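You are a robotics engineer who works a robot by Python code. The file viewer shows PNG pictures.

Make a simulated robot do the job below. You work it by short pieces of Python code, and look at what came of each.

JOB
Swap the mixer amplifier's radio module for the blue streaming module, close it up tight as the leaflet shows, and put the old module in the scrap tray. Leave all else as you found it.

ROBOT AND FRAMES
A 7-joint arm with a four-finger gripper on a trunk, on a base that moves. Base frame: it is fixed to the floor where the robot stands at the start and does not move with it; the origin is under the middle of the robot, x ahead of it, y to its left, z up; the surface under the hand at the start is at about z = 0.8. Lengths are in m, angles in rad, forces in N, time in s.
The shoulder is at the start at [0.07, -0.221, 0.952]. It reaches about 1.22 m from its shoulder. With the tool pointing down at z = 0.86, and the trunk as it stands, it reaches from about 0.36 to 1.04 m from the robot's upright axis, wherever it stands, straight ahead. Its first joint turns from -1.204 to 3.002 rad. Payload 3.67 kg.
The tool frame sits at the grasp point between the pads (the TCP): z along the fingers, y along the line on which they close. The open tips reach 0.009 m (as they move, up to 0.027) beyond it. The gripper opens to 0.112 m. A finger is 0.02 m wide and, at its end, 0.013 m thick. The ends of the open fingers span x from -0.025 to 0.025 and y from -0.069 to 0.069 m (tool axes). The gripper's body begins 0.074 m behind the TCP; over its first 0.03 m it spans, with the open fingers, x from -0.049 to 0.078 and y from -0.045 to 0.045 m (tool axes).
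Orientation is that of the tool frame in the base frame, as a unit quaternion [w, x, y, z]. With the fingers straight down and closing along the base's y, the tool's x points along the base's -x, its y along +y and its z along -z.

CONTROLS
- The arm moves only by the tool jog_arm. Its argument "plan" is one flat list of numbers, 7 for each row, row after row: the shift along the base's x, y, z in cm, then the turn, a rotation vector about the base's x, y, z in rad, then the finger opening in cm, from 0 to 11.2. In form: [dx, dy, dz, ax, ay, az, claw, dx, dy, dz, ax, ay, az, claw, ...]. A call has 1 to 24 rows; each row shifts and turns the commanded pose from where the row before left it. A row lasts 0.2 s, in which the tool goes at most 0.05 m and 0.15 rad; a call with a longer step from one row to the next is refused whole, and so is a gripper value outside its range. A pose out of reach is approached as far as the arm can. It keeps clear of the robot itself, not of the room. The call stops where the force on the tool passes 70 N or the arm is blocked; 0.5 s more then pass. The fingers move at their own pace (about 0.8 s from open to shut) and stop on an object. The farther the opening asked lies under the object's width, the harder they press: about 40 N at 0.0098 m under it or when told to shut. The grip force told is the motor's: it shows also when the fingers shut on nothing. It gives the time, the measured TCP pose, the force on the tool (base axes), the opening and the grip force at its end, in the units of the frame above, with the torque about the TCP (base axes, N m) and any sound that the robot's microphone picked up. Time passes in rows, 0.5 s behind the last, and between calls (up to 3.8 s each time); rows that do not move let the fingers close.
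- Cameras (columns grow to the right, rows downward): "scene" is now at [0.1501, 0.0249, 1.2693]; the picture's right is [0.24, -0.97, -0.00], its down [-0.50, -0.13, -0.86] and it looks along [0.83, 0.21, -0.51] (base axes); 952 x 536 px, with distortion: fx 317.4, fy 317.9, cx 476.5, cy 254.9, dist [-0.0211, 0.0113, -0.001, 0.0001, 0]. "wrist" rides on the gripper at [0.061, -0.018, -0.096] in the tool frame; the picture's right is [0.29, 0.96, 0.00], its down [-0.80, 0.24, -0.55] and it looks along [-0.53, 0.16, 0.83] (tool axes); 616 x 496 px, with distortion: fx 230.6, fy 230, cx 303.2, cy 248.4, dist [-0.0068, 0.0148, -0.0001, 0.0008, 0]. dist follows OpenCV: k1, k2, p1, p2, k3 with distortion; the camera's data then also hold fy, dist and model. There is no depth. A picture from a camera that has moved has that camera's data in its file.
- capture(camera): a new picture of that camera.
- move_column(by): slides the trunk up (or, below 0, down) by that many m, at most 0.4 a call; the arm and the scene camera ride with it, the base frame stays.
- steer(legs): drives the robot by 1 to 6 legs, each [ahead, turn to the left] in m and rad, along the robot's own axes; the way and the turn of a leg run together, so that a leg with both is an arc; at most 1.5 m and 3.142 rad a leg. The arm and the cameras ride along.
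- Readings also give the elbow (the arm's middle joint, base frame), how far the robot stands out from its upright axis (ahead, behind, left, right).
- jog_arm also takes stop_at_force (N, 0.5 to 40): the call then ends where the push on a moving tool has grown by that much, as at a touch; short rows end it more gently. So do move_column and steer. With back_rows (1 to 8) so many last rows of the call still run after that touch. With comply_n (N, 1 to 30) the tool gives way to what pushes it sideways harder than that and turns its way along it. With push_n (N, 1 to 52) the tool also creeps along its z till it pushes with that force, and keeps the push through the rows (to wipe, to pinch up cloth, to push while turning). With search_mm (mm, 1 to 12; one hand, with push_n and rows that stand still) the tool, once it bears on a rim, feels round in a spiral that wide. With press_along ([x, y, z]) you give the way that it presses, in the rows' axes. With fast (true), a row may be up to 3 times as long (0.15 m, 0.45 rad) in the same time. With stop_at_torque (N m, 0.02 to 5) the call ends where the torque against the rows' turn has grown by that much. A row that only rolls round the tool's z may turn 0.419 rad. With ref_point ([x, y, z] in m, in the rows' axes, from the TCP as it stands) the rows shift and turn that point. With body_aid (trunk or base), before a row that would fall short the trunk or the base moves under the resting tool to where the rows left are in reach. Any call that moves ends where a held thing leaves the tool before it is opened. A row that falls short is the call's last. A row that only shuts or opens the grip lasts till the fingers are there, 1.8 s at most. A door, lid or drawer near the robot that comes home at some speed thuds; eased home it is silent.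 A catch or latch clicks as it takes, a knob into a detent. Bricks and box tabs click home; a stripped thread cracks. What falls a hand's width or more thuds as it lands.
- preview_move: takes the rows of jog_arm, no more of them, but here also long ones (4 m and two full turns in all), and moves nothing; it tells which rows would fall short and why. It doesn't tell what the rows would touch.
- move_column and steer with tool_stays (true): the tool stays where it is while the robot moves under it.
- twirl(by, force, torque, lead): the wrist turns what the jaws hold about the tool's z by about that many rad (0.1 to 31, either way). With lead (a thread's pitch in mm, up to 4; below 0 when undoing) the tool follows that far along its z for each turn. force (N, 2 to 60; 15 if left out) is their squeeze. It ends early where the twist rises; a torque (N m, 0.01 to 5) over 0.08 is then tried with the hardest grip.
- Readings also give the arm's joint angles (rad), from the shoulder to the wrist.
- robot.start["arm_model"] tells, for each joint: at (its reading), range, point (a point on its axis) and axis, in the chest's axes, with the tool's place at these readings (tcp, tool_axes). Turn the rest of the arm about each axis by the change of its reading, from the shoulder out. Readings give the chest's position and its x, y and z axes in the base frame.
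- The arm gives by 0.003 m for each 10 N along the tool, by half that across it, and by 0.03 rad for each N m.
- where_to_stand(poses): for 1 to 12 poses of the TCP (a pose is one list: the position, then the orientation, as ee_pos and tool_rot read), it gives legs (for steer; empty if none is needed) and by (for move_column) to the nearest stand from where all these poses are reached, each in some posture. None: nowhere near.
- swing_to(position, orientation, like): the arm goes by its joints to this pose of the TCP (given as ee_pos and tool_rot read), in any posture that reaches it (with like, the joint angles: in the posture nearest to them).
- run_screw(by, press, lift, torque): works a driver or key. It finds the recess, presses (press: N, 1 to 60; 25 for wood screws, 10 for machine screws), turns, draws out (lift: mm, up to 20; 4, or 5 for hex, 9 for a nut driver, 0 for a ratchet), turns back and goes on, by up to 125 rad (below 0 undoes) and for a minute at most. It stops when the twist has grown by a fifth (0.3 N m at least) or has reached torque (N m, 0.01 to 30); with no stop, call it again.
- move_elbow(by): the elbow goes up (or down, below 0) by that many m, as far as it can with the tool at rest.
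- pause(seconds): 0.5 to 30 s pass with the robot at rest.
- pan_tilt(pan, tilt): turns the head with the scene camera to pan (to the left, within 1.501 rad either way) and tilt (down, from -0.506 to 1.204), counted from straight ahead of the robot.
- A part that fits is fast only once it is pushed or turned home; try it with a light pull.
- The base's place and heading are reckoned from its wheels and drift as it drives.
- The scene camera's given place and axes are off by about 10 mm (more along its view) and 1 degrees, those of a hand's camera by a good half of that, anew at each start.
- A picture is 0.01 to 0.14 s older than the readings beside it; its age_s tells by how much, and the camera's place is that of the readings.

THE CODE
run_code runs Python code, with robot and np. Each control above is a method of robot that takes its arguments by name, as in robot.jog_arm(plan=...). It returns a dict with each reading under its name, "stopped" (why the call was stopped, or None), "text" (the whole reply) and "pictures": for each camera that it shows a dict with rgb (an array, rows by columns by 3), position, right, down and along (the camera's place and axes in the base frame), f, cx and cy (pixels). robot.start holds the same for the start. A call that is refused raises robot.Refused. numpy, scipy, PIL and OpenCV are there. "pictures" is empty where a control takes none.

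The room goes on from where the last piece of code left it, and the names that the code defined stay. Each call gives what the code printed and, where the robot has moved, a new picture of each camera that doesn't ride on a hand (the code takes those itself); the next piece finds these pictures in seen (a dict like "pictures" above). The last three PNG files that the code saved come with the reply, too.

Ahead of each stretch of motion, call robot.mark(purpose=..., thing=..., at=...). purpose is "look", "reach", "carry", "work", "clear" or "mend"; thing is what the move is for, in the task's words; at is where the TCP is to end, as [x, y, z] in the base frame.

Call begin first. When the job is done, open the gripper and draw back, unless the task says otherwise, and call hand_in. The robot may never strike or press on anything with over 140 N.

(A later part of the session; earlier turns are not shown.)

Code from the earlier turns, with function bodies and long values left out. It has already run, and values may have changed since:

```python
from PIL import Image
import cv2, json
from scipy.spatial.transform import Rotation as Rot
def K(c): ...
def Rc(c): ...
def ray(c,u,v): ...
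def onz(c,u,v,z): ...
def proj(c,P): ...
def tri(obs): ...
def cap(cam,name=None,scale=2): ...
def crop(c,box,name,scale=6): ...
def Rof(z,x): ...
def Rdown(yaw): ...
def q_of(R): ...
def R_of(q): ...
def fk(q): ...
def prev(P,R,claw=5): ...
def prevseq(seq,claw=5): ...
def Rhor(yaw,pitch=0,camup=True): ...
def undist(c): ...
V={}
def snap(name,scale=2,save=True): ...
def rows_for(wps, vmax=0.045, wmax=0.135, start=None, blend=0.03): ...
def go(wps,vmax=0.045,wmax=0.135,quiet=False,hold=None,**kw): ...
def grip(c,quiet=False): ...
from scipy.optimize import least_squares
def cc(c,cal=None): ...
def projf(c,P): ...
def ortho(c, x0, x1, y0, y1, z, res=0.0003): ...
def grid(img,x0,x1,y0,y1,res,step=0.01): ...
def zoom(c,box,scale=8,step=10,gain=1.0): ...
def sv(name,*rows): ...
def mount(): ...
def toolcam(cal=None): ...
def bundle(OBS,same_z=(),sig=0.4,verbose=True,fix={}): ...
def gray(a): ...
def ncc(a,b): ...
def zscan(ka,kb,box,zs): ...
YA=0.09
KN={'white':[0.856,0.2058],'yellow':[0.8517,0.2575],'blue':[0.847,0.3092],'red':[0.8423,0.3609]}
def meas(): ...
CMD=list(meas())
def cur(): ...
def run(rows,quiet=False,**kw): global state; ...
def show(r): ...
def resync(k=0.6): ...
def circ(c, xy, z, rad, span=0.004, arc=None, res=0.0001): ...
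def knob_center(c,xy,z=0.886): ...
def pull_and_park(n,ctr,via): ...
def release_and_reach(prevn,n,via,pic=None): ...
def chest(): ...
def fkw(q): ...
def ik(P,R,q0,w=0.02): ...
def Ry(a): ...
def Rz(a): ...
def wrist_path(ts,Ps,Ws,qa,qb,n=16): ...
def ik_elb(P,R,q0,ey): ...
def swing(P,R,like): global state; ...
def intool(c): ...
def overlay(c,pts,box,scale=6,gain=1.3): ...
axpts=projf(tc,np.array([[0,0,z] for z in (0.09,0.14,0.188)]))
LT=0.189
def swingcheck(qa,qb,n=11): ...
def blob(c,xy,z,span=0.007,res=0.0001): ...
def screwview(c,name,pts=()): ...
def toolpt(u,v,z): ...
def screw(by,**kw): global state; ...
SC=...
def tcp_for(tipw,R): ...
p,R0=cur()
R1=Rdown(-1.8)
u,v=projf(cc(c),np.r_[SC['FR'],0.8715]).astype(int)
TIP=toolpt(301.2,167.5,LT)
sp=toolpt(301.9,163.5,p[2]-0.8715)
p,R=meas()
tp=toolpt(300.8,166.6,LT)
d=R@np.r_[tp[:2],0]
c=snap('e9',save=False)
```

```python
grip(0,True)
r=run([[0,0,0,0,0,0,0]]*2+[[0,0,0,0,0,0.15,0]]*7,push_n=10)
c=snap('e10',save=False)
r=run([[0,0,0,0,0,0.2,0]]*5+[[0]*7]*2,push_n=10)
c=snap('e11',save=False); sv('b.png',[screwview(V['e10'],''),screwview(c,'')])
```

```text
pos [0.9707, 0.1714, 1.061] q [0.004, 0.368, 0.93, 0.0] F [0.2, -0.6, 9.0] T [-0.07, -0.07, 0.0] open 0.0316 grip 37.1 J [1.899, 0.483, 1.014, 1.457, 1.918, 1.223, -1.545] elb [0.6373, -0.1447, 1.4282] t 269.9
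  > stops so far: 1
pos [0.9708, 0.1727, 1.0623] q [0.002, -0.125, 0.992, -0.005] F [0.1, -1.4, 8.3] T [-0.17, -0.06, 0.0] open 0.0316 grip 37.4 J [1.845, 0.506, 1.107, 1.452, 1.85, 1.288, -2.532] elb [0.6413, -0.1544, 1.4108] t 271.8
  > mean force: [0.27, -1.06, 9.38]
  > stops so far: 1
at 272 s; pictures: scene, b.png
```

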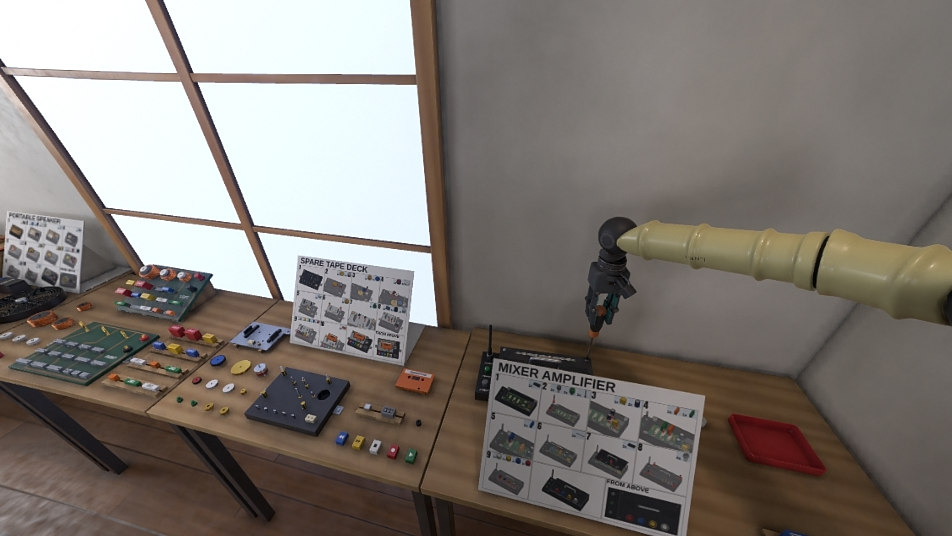

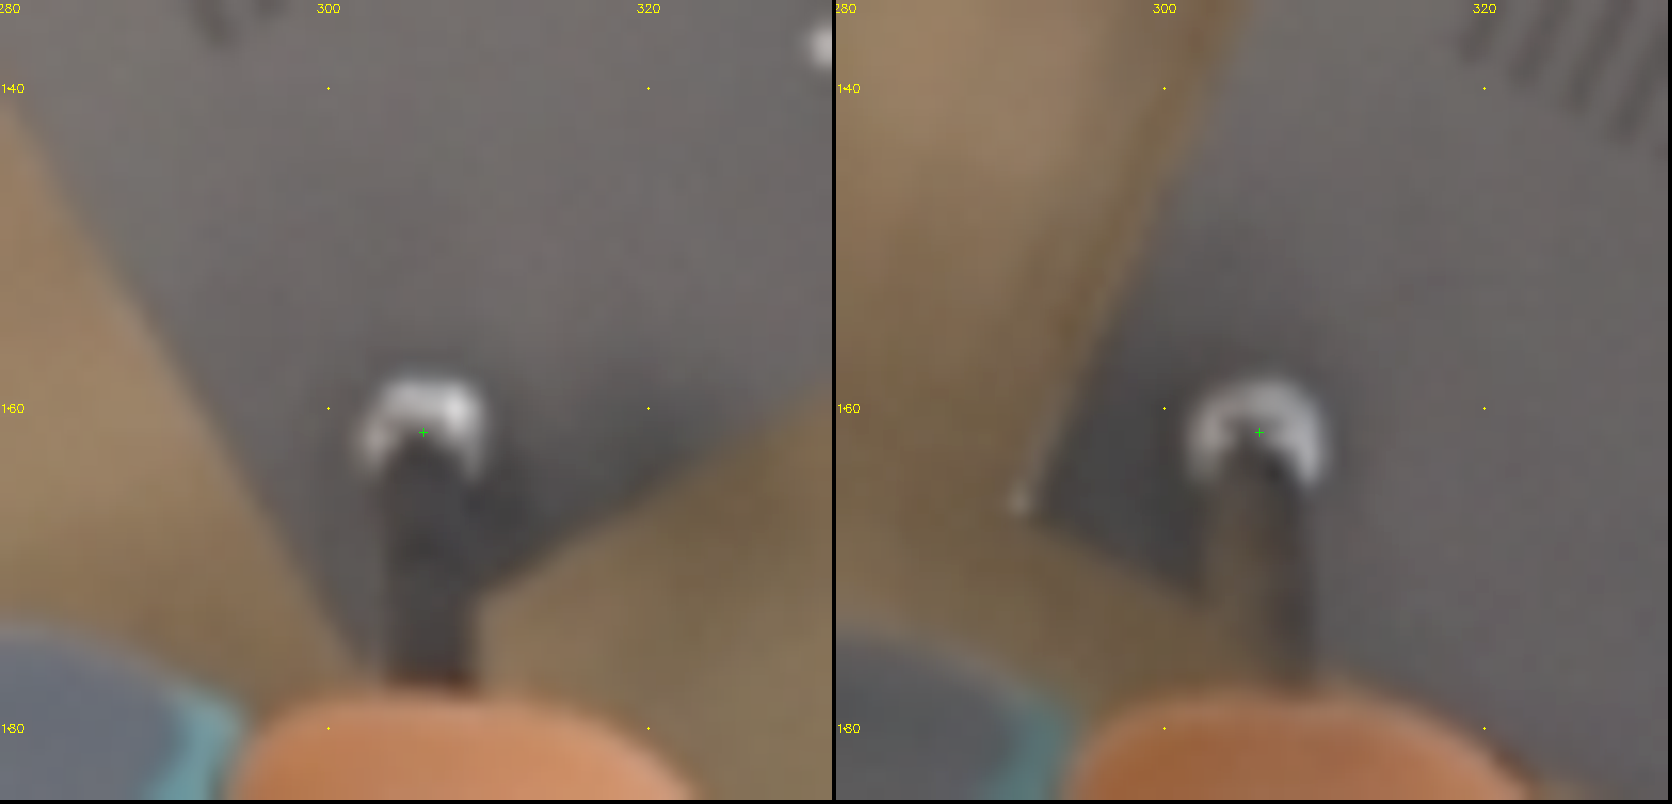

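```python
LOG={}
def stroke(name,sgn=1,ang=1.5*np.pi,push=8,back=None,**kw):
    # sgn +1 undoes; lift out, turn back, set in, turn under push
    back=ang if back is None else back
    nb=int(np.ceil(abs(back)/0.41)); n=int(np.ceil(ang/0.41))
    r=run([[0,0,0.8,0,0,0,0]]+[[0,0,0,0,0,-sgn*back/nb,0]]*nb+[[0,0,-0.55,0,0,0,0]],True)
    if r['stopped']: show(r); return r
    z0=r['ee_pos'][2];f0=r['wrist_force'][2];j0=r['joint angles'][6]
    r=run([[0]*7]+[[0,0,0,0,0,sgn*ang/n,0]]*n,True,push_n=push,**kw)
    LOG.setdefault(name,[]).append(r['ee_pos'][2])
    print(name,len(LOG[name]),'in z %.4f F %.1f j7 %.2f | end'%(z0,f0,j0),r['ee_pos'],'fk z %.4f'%fkw(r['joint angles'])[0][2],'F',r['wrist_force'],'T',r['torque'],'j7',r['joint angles'][6],'elb',r['elbow'],r['stopped'])
    return r
for i in range(3):
    r=stroke('BR')
    if r['stopped']: break
c=snap('e12',save=False); sv('b.png',screwview(c,''))
```

```text
BR 1 in z 1.0649 F 7.4 j7 1.92 | end [0.9723, 0.1729, 1.063] fk z 1.0621 F [0.1, -1.5, 7.0] T [-0.28, 0.02, 0.01] j7 -2.531 elb [0.6428, -0.1541, 1.4061] None
BR 2 in z 1.0655 F 5.7 j7 1.95 | end [0.9712, 0.1737, 1.0623] fk z 1.0614 F [-0.7, -0.5, 7.5] T [-0.2, 0.04, -0.03] j7 -2.525 elb [0.643, -0.154, 1.3992] None
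BR 3 in z 1.0647 F 7.1 j7 1.99 | end [0.972, 0.1727, 1.0634] fk z 1.0643 F [0.3, -1.7, 6.8] T [-0.2, 0.02, -0.01] j7 -2.531 elb [0.6455, -0.1556, 1.3931] None
at 294 s; pictures: scene, b.png
```

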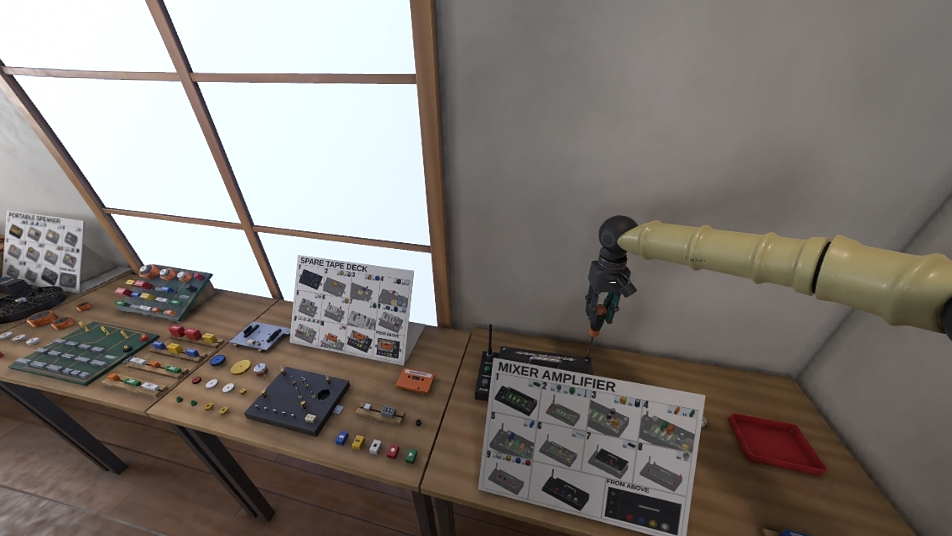

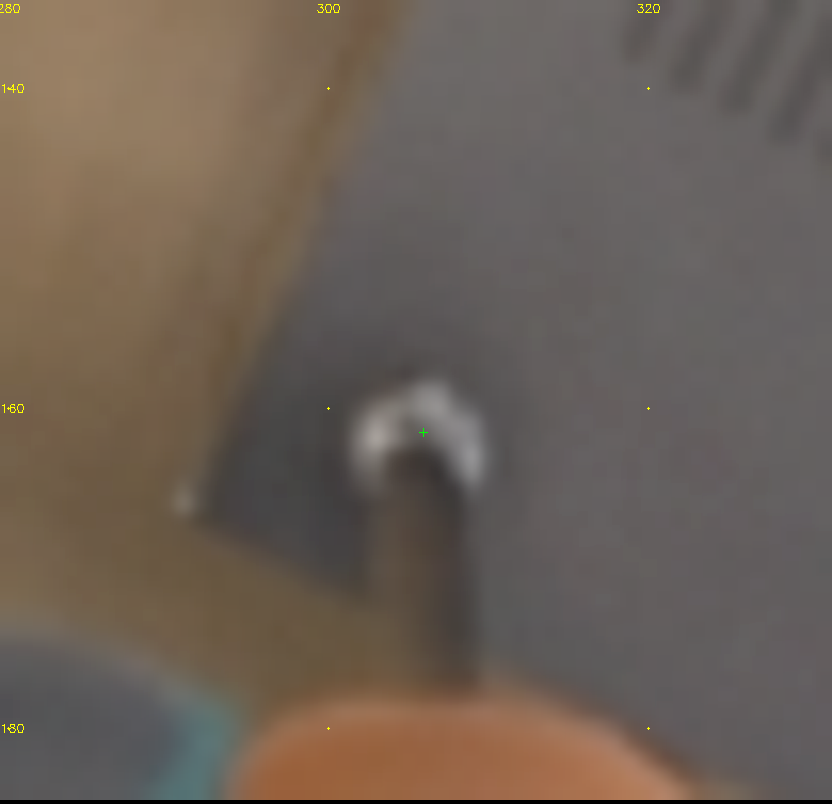

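```python
r=run([[0,0,0.85,0,0,0,0],[0]*7]+[[0,0,0,0,0,-1.5*np.pi/12,0]]*12)
c=snap('e13',save=False); sv('b.png',screwview(c,''))
```

```text
pos [0.9717, 0.1726, 1.0688] q [0.0, 0.789, -0.614, 0.003] F [0.4, 0.6, -1.4] T [0.04, 0.03, -0.01] open 0.0316 grip 37.3 J [2.107, 0.314, 0.639, 1.459, 2.274, 1.002, 2.014] elb [0.6324, -0.0694, 1.5289] t 297.5
  > stops so far: 1
at 298 s; pictures: scene, b.png
```

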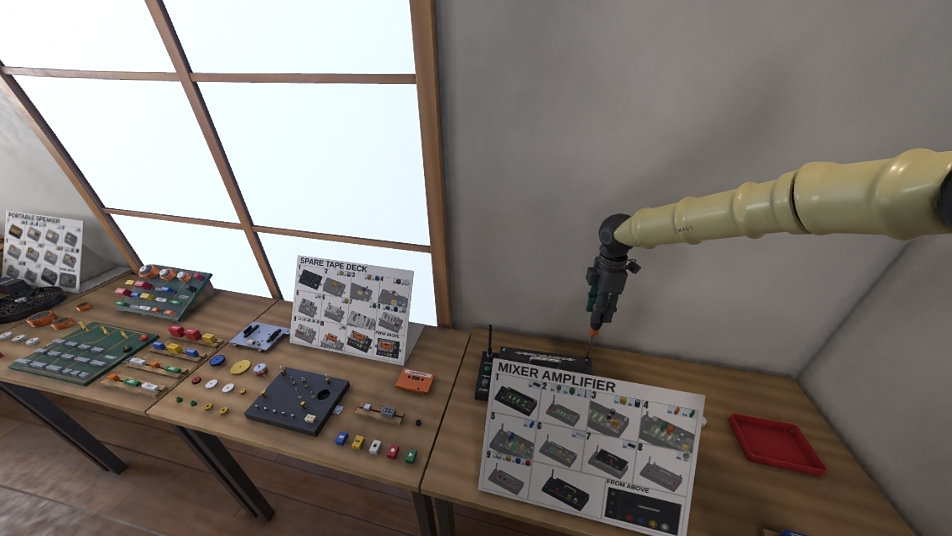

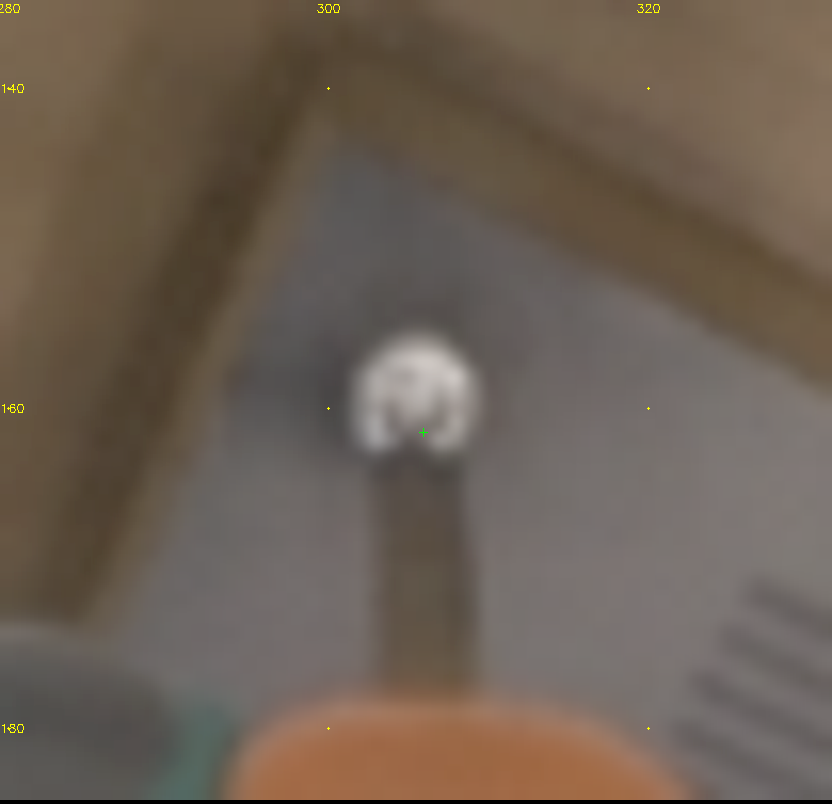

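```python
def neck(c):
    a=cv2.resize(c['rgb'][168:196,286:330].astype(np.float32),None,fx=8,fy=8,interpolation=cv2.INTER_CUBIC)
    m=np.clip((a[...,0]/(a[...,1]+8)-1.22)/0.12,0,1)*(a[...,0]>70)
    m=m*(cv2.erode((m>0.3).astype(np.uint8),np.ones((9,9)))>0)
    n,l,st,ce=cv2.connectedComponentsWithStats((m>0.3).astype(np.uint8)); k=1+np.argmax(st[1:,4])
    m=(l==k); vv,uu=np.nonzero(m); u=(uu.mean()+0.5)/8-0.5+286
    cols=range(int(uu.mean())-40,int(uu.mean())+40); v=(np.mean([np.argmax(m[:,j]) for j in cols])+0.5)/8-0.5+168
    return np.array([u,v])
def headpix(c,guess,rad=3.9,span=3.5):
    u0,v0=int(guess[0])-12,int(guess[1])-12;S=10
    g=cv2.GaussianBlur(cv2.resize(gray(c['rgb'])[v0:v0+25,u0:u0+25],None,fx=S,fy=S,interpolation=cv2.INTER_CUBIC),(0,0),3)
    th=np.linspace(np.pi*0.88,np.pi*2.12,50); ds=np.arange(-span,span,0.1);DU,DV=np.meshgrid(ds,ds,indexing='ij')
    def samp(r):
        U=(guess[0]+DU[...,None]+r*np.cos(th)-u0+0.5)*S;W=(guess[1]+DV[...,None]+r*np.sin(th)-v0+0.5)*S
        return g[np.clip(W.astype(int),0,249),np.clip(U.astype(int),0,249)]
    d=samp(rad-0.7)-samp(rad+0.7); s=(np.sign(d)*np.sqrt(np.abs(d))).mean(-1);a,b=np.unravel_index(np.argmax(s),s.shape)
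    return np.array([guess[0]+ds[a],guess[1]+ds[b]])
for k,g in (('e2',(306,158)),('e5',(301,167)),('e6',(302,163)),('e8',(301,167)),('e9',(306,161)),('e10',(306,161)),('e11',(306,161)),('e12',(306,161)),('e13',(306,160))): print(k,neck(V[k]),headpix(V[k],g))
```

```text
e2 [309.402  176.8938] [305.7 157.9]
e5 [306.4765 181.8547] [301.  166.9]
e6 [307.5983 180.3125] [302.  163.8]
e8 [307.5183 180.3094] [301.  167.2]
e9 [308.8471 177.6016] [305.7 161.7]
e10 [309.4485 177.8391] [306. 162.]
e11 [309.2896 178.2266] [305.8 162.1]
e12 [309.2528 178.3453] [305.8 162.6]
e13 [308.7017 178.6906] [305.5 159.8]
at 298 s; pictures: none, as the robot has not moved
```

```python
TPIX=np.array([305.8,162.0])
def centre_shift(gap,guess=None):
    c=snap('tmp',save=False); TP=toolpt(*TPIX,LT)
    g=projf(toolcam(),TP+[0,0,gap]) if guess is None else guess
    h=headpix(c,g); d=meas()[1]@(toolpt(*h,LT+gap)-TP); return d[:2],h
def turn_in(name,sgn,ang,drop,push=8,gain=0.8,**kw):
    d,h=centre_shift(drop-0.001); d=d*gain
    if np.linalg.norm(d)>0.004: print('far off',d,h); return None
    n=int(np.ceil(ang/0.41))
    r=run([[d[0]*100,d[1]*100,-0.15,0,0,0,0],[0,0,-(drop*100-0.15),0,0,0,0]],True); z0=r['ee_pos'][2];f0=r['wrist_force']
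    r=run([[0,0,0,0,0,sgn*ang/n,0]]*n,True,push_n=push,**kw)
    c=snap('seat',save=False); hs=headpix(c,TPIX)
    LOG.setdefault(name,[]).append(r['ee_pos'][2])
    print(name,len(LOG[name]),'corr mm',(d*1000).round(1),'in z %.4f'%z0,f0,'| end z %.4f fk %.4f'%(r['ee_pos'][2],fkw(r['joint angles'])[0][2]),'F',r['wrist_force'],'Tz',r['torque'][2],'j7',r['joint angles'][6],'elbz',r['elbow'][2],'seat px',hs,r['stopped'])
    return r
def turn_back(sgn,ang):
    n=int(np.ceil(ang/0.41))
    return run([[0,0,0.8,0,0,0,0],[0]*7]+[[0,0,0,0,0,-sgn*ang/n,0]]*n,True)
A=1.5*np.pi
r=turn_in('BR',1,A,0.007)
for i in range(3):
    if r is None or r['stopped']: break
    turn_back(1,A); r=turn_in('BR',1,A,0.007)
sv('b.png',screwview(V['seat'],''))
```

```text
BR 4 corr mm [ 0.7 -0.6] in z 1.0632 [1.5, -0.1, 2.9] | end z 1.0639 fk 1.0644 F [1.1, -0.8, 7.1] Tz 0.0 j7 -2.527 elbz 1.3922 seat px [306.  161.9] None
BR 5 corr mm [ 0.5 -1.3] in z 1.0636 [-0.4, -0.4, 3.9] | end z 1.0649 fk 1.0635 F [-0.2, -1.2, 7.5] Tz -0.01 j7 -2.532 elbz 1.3894 seat px [305.7 162. ] None
BR 6 corr mm [-0.4  0.8] in z 1.0641 [-1.0, -0.9, 3.5] | end z 1.0641 fk 1.0653 F [0.8, -0.9, 5.8] Tz -0.03 j7 -2.524 elbz 1.3893 seat px [305.8 162. ] None
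BR 7 corr mm [0.1 0.8] in z 1.0637 [-0.3, -0.8, 4.4] | end z 1.0649 fk 1.0652 F [-0.8, -1.9, 6.9] Tz -0.02 j7 -2.525 elbz 1.3873 seat px [305.8 162. ] None
at 328 s; pictures: scene, b.png
```

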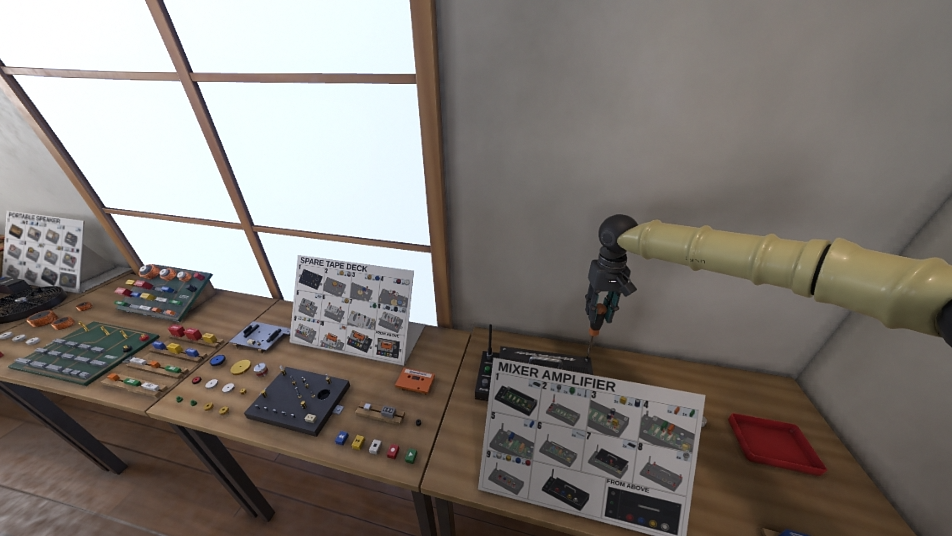

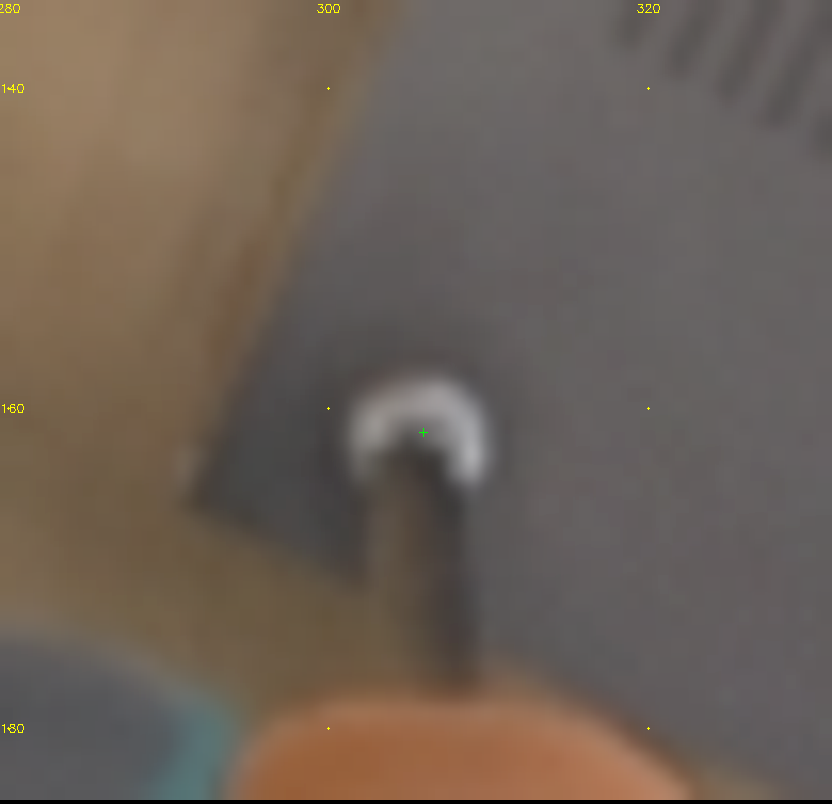

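```python
from scipy.ndimage import map_coordinates
def hp(c,s1=0.8,s2=4):
    g=np.log(gray(c['rgb'])+15); return cv2.GaussianBlur(g,(0,0),s1)-cv2.GaussianBlur(g,(0,0),s2)
def fingermask(c):
    a=np.ones((496,616),np.uint8); cv2.fillPoly(a,[np.array([[0,496],[0,440],[100,370],[150,340],[212,235],[212,190],[262,165],[296,165],[296,150],[318,150],[330,170],[345,188],[385,188],[445,245],[450,285],[616,470],[616,496]])],0); return a
AY=Rz(YA)[:2,:2]; AC=np.mean([SC[k] for k in SC],0)
def lidpts(z=0.869,step=0.0008):
    a,b=np.meshgrid(np.arange(-0.071,0.071,step),np.arange(-0.131,0.131,step),indexing='ij');a=a.ravel();b=b.ravel()
    ok=~((np.abs(a-0.018)<0.022)&(np.abs(b)<0.068))
    for sx in(-1,1):
        for sy in(-1,1): ok&=np.hypot(a-sx*0.0615,b-sy*0.1215)>0.008
    W=AC+np.c_[a,b]@AY.T
    for k in KN: ok&=np.hypot(*(W-KN[k]).T)>0.0115
    return np.c_[W[ok],np.full(ok.sum(),z)]
LP=lidpts()
def moved(c,x):
    d=dict(c);R=Rot.from_rotvec(x[:3]).as_matrix();d['position']=np.array(c['position'])+x[3:];d['right'],d['down'],d['along']=(R@Rc(c)).T;return d
def align(ref,c,P=None,x0=None):
    P=LP if P is None else P
    cr,c2=cc(ref),cc(c);m=fingermask(ref);ur,u2=projf(cr,P),projf(c2,P)
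    ok=np.ones(len(P),bool)
    for u in(ur,u2): ok&=(u[:,0]>6)&(u[:,0]<609)&(u[:,1]>6)&(u[:,1]<489);ok&=m[np.clip(u[:,1].astype(int),0,495),np.clip(u[:,0].astype(int),0,615)]>0
    P=P[ok];x=np.zeros(6) if x0 is None else x0
    for s1,s2 in((2.0,7),(0.8,4)):
        A_,B_=hp(ref,s1,s2),hp(c,s1,s2);t=map_coordinates(A_,ur[ok].T[::-1],order=1)
        f=lambda x:np.r_[map_coordinates(B_,projf(moved(c2,x),P).T[::-1],order=1,mode='nearest')-t,x[:3]*10,x[3:]*10]
        s=least_squares(f,x+1e-9,loss='soft_l1',f_scale=0.05,x_scale=[0.003]*3+[0.001]*3,jac=lambda x:np.array([(f(x+e)-f(x-e))/(2e-4) for e in np.eye(6)*1e-4]).T,max_nfev=25);x=s.x
    return moved(c2,x),x,len(P)
def tipz(ref,c):
    cm,x,n=align(ref,c); tc=toolcam(); Rt=Rc(cm)@Rc(tc).T; pt=cm['position']-Rt@tc['position']
    return pt+Rt@np.array([0,0,LT]),n
V['BR7']=V['seat']
for k in ('e11','e12','BR7'): print(k,tipz(V['e11'],V[k]))
Image.fromarray(V['BR7']['rgb']).save('a.png')
```

```text
e11 (array([0.9718, 0.1722, 0.8717]), 41400)
e12 (array([0.9715, 0.1721, 0.8727]), 40963)
BR7 (array([0.9719, 0.1727, 0.8745]), 41361)
at 328 s; pictures: a.png
```

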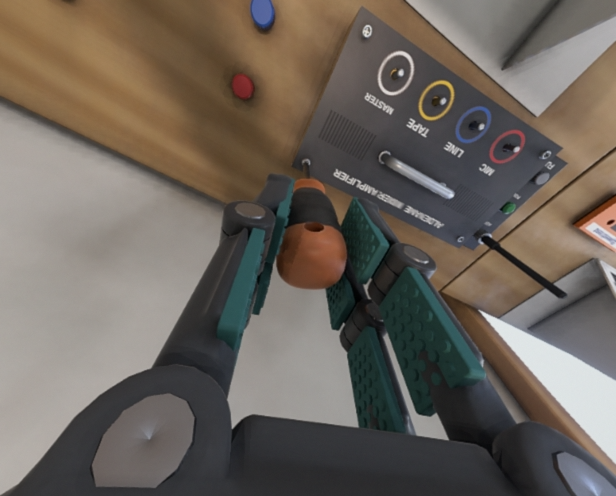

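```python
H={'BR':[tipz(V['e11'],V['BR7'])[0][2]]}
for i in range(6):
    turn_back(1,A); r=turn_in('BR',1,A,0.007)
    if r is None or r['stopped']: break
    V['BR%d'%len(LOG['BR'])]=V['seat']; t=tipz(V['e11'],V['seat'])[0]; H['BR'].append(t[2]); print('   tip',np.round(t*1000,2))
    if len(H['BR'])>2 and H['BR'][-1]-H['BR'][-3]<0.0004: break
```

```text
BR 8 corr mm [ 0.1 -0.7] in z 1.0643 [-0.2, -0.1, 6.5] | end z 1.0642 fk 1.0637 F [0.4, -1.2, 5.5] Tz -0.01 j7 -2.517 elbz 1.3881 seat px [305.8 161.6] None
   tip [972.11 172.86 874.6 ]
BR 9 corr mm [0.6 0.5] in z 1.0639 [-0.5, 0.1, 5.5] | end z 1.0639 fk 1.0655 F [-0.6, -1.5, 6.1] Tz -0.04 j7 -2.522 elbz 1.3865 seat px [305.8 161.9] None
   tip [972.08 172.61 874.54]
at 344 s; pictures: scene
```

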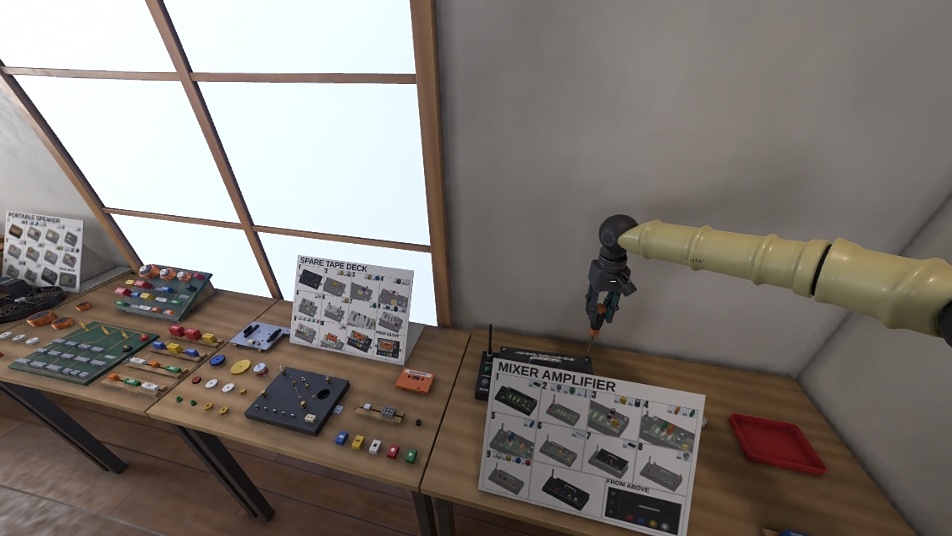

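```python
def yaw_of(R): 
    x=-R[:,0]; return float(np.arctan2(x[1],x[0]))
def hop(name,dyaw,ztip,lift=0.028,label=''):
    p,R=meas(); TP=toolpt(*TPIX,LT); R1=Rdown(yaw_of(R)+dyaw)
    goal=np.r_[SC[name],ztip]-R1@TP
    robot.mark(purpose='carry',thing='screwdriver to the %s lid screw'%label,at=list(goal))
    r=run([[0,0,0.8,0,0,0,0],[0,0,lift*100-0.8,0,0,0,0]],True)
    p,R=meas(); n=max(int(np.ceil(abs(dyaw)/0.38)),int(np.ceil(np.linalg.norm(goal-p)/0.03)))
    d=(goal-p)*100; tilt=Rot.from_matrix(Rdown(yaw_of(R))@R.T).as_rotvec()
    rows=[[d[0]/n,d[1]/n,0,0,0,dyaw/n,0] for _ in range(n)]
    rows[0][3:5]=list(tilt[:2]*0.7)
    rows+=[[0,0,d[2]/2,0,0,0,0]]*2
    r=run(rows,fast=True); return r
print(yaw_of(meas()[1]))
r=hop('BL',-A+0.2,0.8715+0.012,label='back left')
c=snap('f1'); sv('b.png',screwview(c,''))
print(centre_shift(meas()[0][2]-1.0612))
```

```text
0.24670716267032458
pos [0.9528, 0.4139, 1.0721] q [0.001, 0.846, -0.533, -0.003] F [-0.4, 0.3, -0.5] T [0.0, 0.0, 0.01] open 0.0316 grip 37.0 J [2.033, 0.0, 0.771, 1.281, 2.351, 1.065, 2.004] elb [0.6602, 0.0938, 1.507] t 348.2
  > stops so far: 1
(array([-0.0011,  0.0023]), array([304.9918, 161.9271]))
at 348 s; pictures: scene, f1.png, b.png
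```

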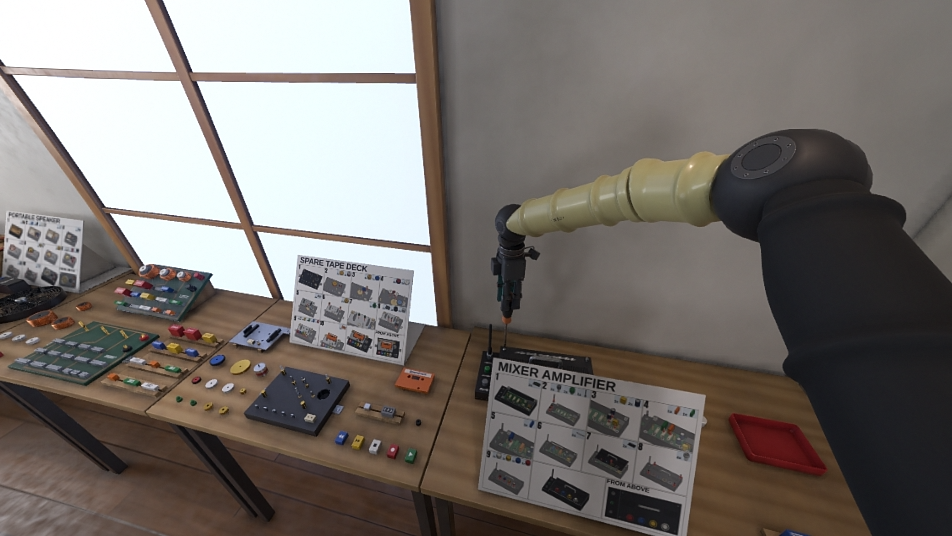

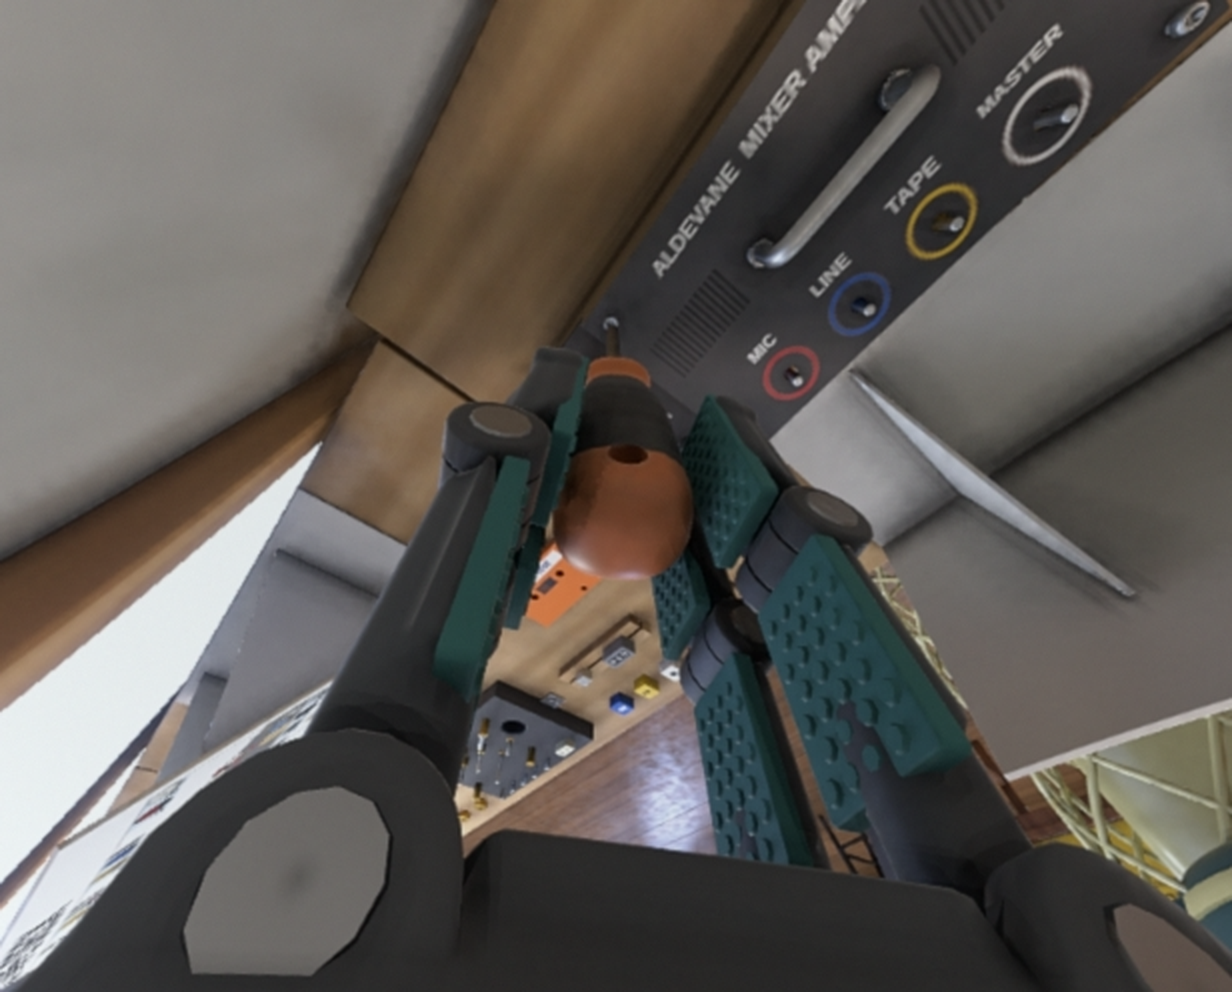

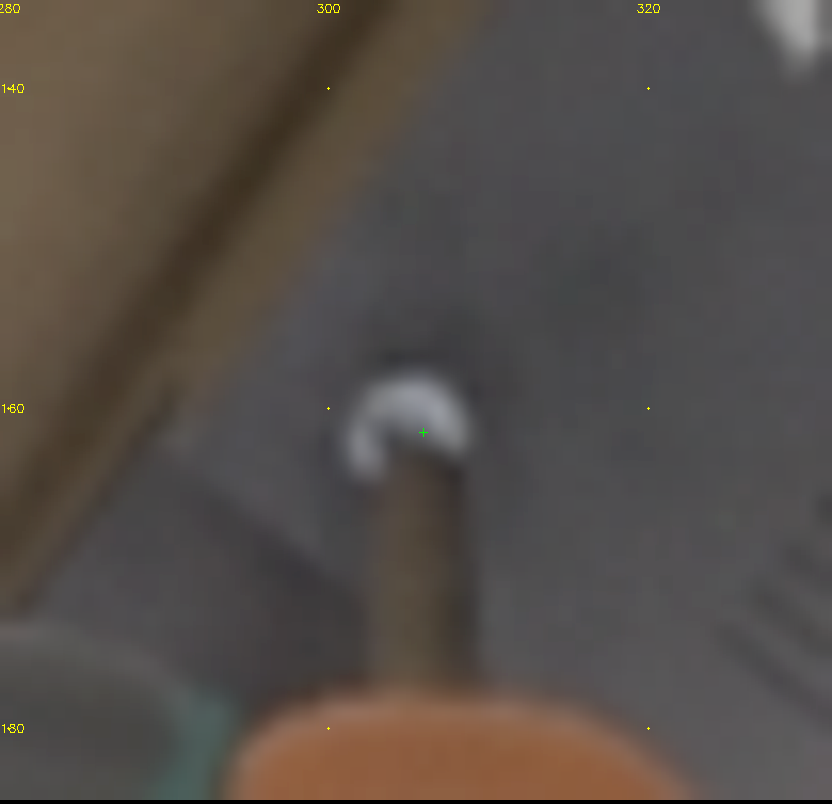

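```python
def undo(name,ref):
    robot.mark(purpose='work',thing='%s lid screw'%name,at=list(SC[name])+[1.062])
    gap=meas()[0][2]-1.0612; d,h=centre_shift(gap); assert np.linalg.norm(d)<0.005
    run([[d[0]*100,d[1]*100,-(gap-0.005)*100,0,0,0,0]],True)
    d,h=centre_shift(0.005); d*=0.8; print('corr',d)
    r=run([[d[0]*100,d[1]*100,-0.15,0,0,0,0],[0,0,-0.4,0,0,0,0]],True); print('in',r['ee_pos'],r['wrist_force'])
    r=run([[0]*7]+[[0,0,0,0,0,0.2,0]]*8+[[0,0,0,0,0,(A-1.6)/8,0]]*8,push_n=10)
    if r['stopped']: return
    c=snap(name+'1',save=False); LOG[name]=[r['ee_pos'][2]]; H[name]=[tipz(ref,c)[0][2]]; print('seat px',headpix(c,TPIX),'tip z %.2f'%(H[name][0]*1000))
    for i in range(8):
        turn_back(1,A); r=turn_in(name,1,A,0.007)
        if r is None or r['stopped']: return
        V['%s%d'%(name,len(LOG[name]))]=V['seat']; t,n=tipz(ref,V['seat']); H[name].append(t[2]); print('   tip',np.round(t*1000,2),n)
        if len(H[name])>=6 and H[name][-1]-H[name][0]>0.0022 and H[name][-1]-H[name][-2]<0.0002: break
undo('BL',V['e11'])
sv('b.png',screwview(V['seat'],''))
```

```text
corr [-0.0002  0.0009]
in [0.9516, 0.4154, 1.0623] [0.4, -1.0, 4.8]
pos [0.9521, 0.4152, 1.0618] q [-0.002, -0.221, 0.975, -0.001] F [-0.3, -1.7, 8.6] T [-0.31, 0.1, 0.01] open 0.0316 grip 37.3 J [1.73, 0.171, 1.288, 1.278, 1.801, 1.382, -2.517] elb [0.6959, 0.0189, 1.3679] t 354.9
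  > stops so far: 1
seat px [306.2 161.8] tip z 872.24
BL 2 corr mm [-0.1 -1.2] in z 1.0628 [0.5, 0.9, 8.4] | end z 1.0627 fk 1.0618 F [-0.1, 0.4, 7.0] Tz -0.03 j7 -2.512 elbz 1.3652 seat px [306.1 161.5] None
   tip [950.5  412.06 872.68] 18658
BL 3 corr mm [-0.   1.1] in z 1.0613 [0.4, -1.4, 2.3] | end z 1.0625 fk 1.0635 F [-0.4, -2.7, 7.5] Tz -0.02 j7 -2.51 elbz 1.3607 seat px [305.9 161.8] None
   tip [950.12 412.01 873.58] 18904
BL 4 corr mm [-0.2  0. ] in z 1.0634 [0.3, -1.0, 3.2] | end z 1.0627 fk 1.0645 F [-0.6, -1.5, 8.9] Tz 0.0 j7 -2.501 elbz 1.3611 seat px [305.9 161.7] None
   tip [950.13 412.08 873.86] 18941
BL 5 corr mm [ 0.1 -0.1] in z 1.0636 [0.5, 0.7, 5.9] | end z 1.0647 fk 1.0642 F [0.4, -1.9, 8.3] Tz -0.01 j7 -2.503 elbz 1.3577 seat px [305.7 161.6] None
   tip [950.01 412.07 874.28] 18925
BL 6 corr mm [0.3 0.2] in z 1.0635 [0.7, -1.0, 5.8] | end z 1.0647 fk 1.0658 F [-1.4, 0.1, 6.1] Tz -0.02 j7 -2.503 elbz 1.3584 seat px [305.8 161.5] None
   tip [950.01 412.37 875.13] 18764
BL 7 corr mm [ 0.4 -0. ] in z 1.0643 [0.1, 0.2, 3.6] | end z 1.0645 fk 1.0645 F [-0.7, -0.2, 8.0] Tz -0.02 j7 -2.513 elbz 1.3555 seat px [305.7 161.5] None
   tip [950.21 412.33 874.96] 18823
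at 403 s; pictures: scene, b.png
```

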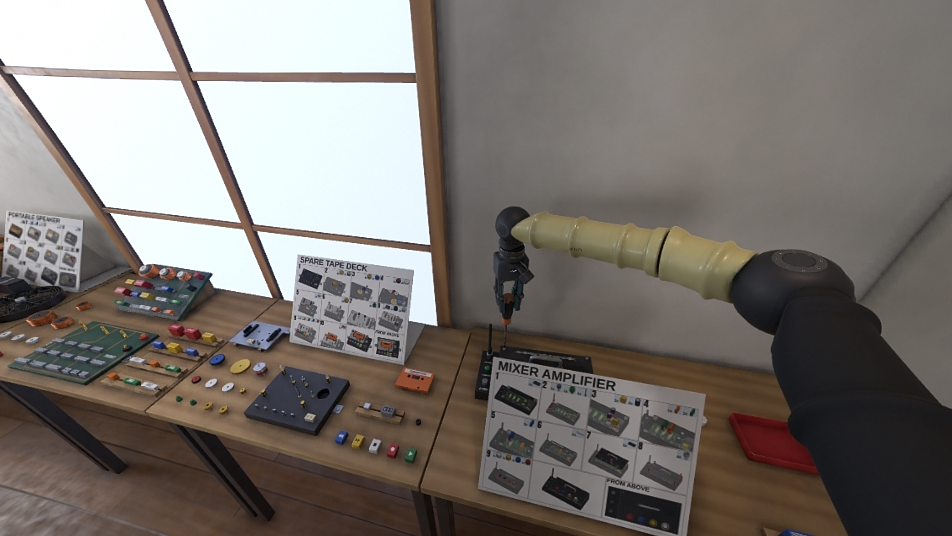

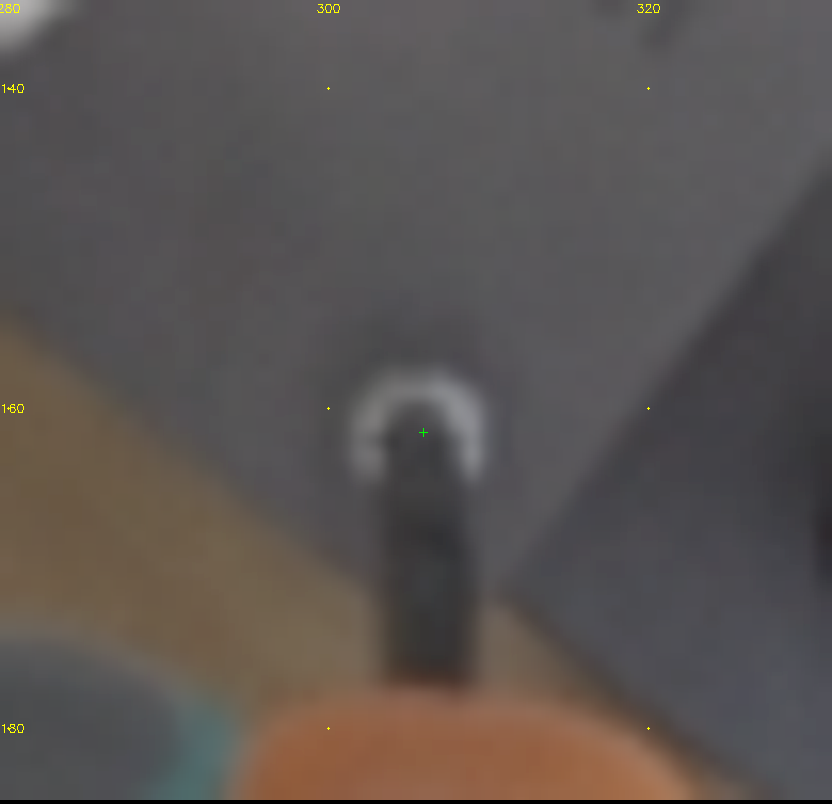

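```python
r=hop('FL',-A+0.03,0.8715+0.012,label='front left')
c=snap('f2',save=False); sv('a.png',screwview(c,''))
assert not r['stopped']
undo('FL',V['e11'])
sv('b.png',screwview(V['seat'],'')); Image.fromarray(V['seat']['rgb']).save('c.png')
```

```text
pos [0.8277, 0.4016, 1.0723] q [0.001, 0.855, -0.519, -0.003] F [0.4, 0.1, -0.5] T [0.01, -0.04, -0.02] open 0.0316 grip 37.5 J [2.107, 0.129, 0.878, 1.663, 2.154, 0.997, 2.265] elb [0.6407, 0.0284, 1.5386] t 407.6
  > stops so far: 1
corr [ 0.     -0.0003]
in [0.8255, 0.4027, 1.063] [-0.1, 0.1, 3.2]
pos [0.826, 0.4026, 1.0623] q [0.001, -0.237, 0.971, 0.001] F [-0.7, 0.4, 8.3] T [-0.02, -0.02, -0.03] open 0.0316 grip 37.0 J [1.775, 0.288, 1.276, 1.665, 1.749, 1.319, -2.285] elb [0.682, -0.0427, 1.3976] t 413.9
  > stops so far: 1
seat px [306.  160.6] tip z 872.35
FL 2 corr mm [-0.4  0.8] in z 1.0607 [0.4, -0.6, 8.0] | end z 1.0619 fk 1.0625 F [0.5, 1.0, 7.9] Tz -0.03 j7 -2.279 elbz 1.3975 seat px [306.1 161.1] None
   tip [828.95 400.94 872.79] 27994
FL 3 corr mm [0.7 0.6] in z 1.0621 [-1.0, 0.0, 4.1] | end z 1.0631 fk 1.0629 F [-1.3, -1.7, 9.0] Tz 0.02 j7 -2.285 elbz 1.4004 seat px [305.8 161.4] None
   tip [828.74 400.84 873.37] 28283
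FL 4 corr mm [-0.8  0.4] in z 1.0636 [-0.1, -0.1, 5.9] | end z 1.0635 fk 1.0630 F [-0.2, -1.6, 7.0] Tz -0.01 j7 -2.285 elbz 1.3989 seat px [305.6 161.3] None
   tip [828.71 400.9  873.65] 28111
FL 5 corr mm [ 0.2 -0.2] in z 1.0646 [-0.5, -0.6, 3.1] | end z 1.0632 fk 1.0640 F [-0.1, -0.6, 6.2] Tz 0.03 j7 -2.285 elbz 1.4034 seat px [305.6 161.3] None
   tip [828.31 400.82 874.43] 28074
FL 6 corr mm [ 0.4 -0.3] in z 1.0638 [-0.9, -0.5, 3.7] | end z 1.0641 fk 1.0640 F [0.0, -0.9, 7.7] Tz 0.0 j7 -2.288 elbz 1.4009 seat px [305.6 161.5] None
   tip [828.68 400.79 874.81] 28234
FL 7 corr mm [ 0.4 -0.8] in z 1.0640 [0.3, -0.6, 4.0] | end z 1.0650 fk 1.0650 F [-0.1, -0.6, 6.2] Tz 0.03 j7 -2.286 elbz 1.4033 seat px [305.7 161.2] None
   tip [828.99 400.7  874.84] 28205
at 463 s; pictures: scene, a.png, b.png, c.png
```

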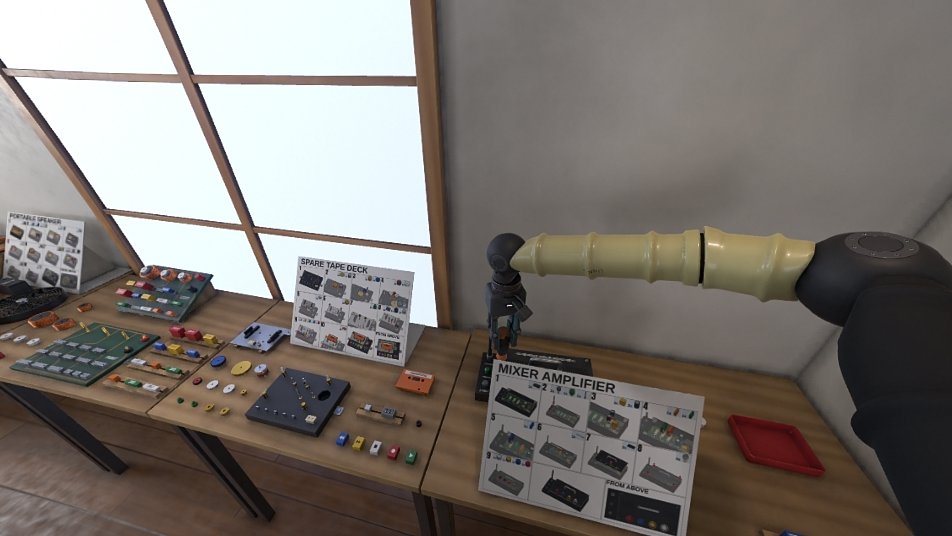

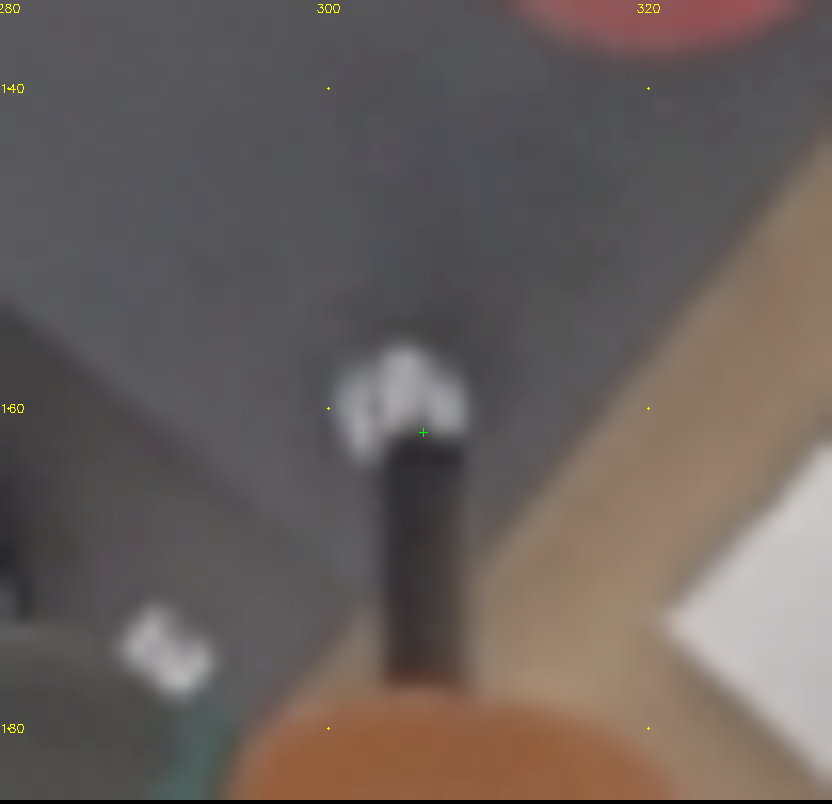

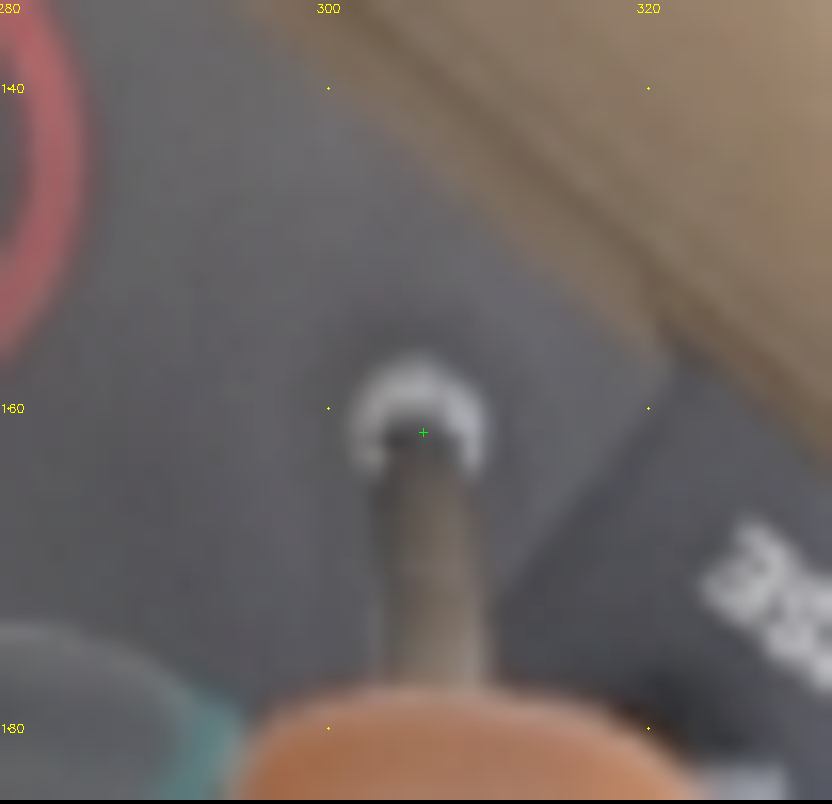

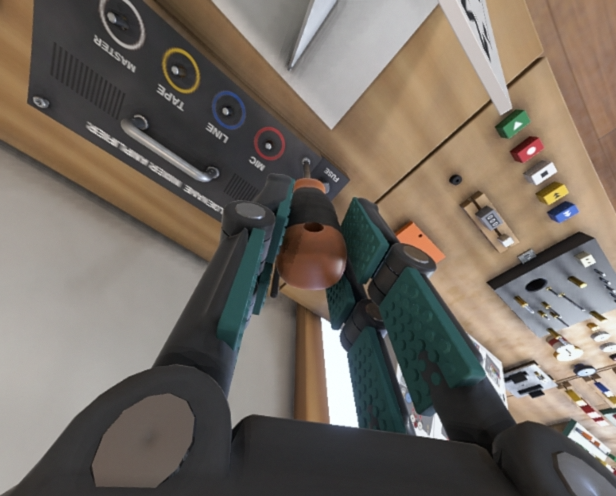

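```python
FRxy=np.array([0.8506,0.1612]); out=[]
for k in ('f1','e6','e1'):
    cm,x,n=align(V['e11'],V[k]); P=[projf(cm,np.r_[FRxy,z]) for z in (0.869,0.872,0.875,0.878)]
    u,v=P[1].astype(int); u=min(u,595); v=max(v,20); print(k,x,n,np.round(P,1).tolist())
    out.append(overlay(V[k],P,(u-20,v-20,u+20,v+20),12))
sv('a.png',out)
```

```text
f1 [ 0.0012 -0.0129  0.0039 -0.0023 -0.0034  0.0021] 27104 [[587.9, 11.8], [592.0, 10.4], [596.2, 8.8], [600.5, 7.2]]
e6 [ 0.0116 -0.0079  0.0042 -0.0021 -0.0025 -0.0007] 21386 [[203.3, 166.5], [202.4, 167.0], [201.5, 167.6], [200.7, 168.2]]
e1 [ 0.0064 -0.0046  0.0031  0.0005 -0.0015 -0.0027] 39097 [[296.3, 154.0], [296.3, 154.5], [296.2, 154.9], [296.1, 155.3]]
at 463 s; pictures: a.png
```

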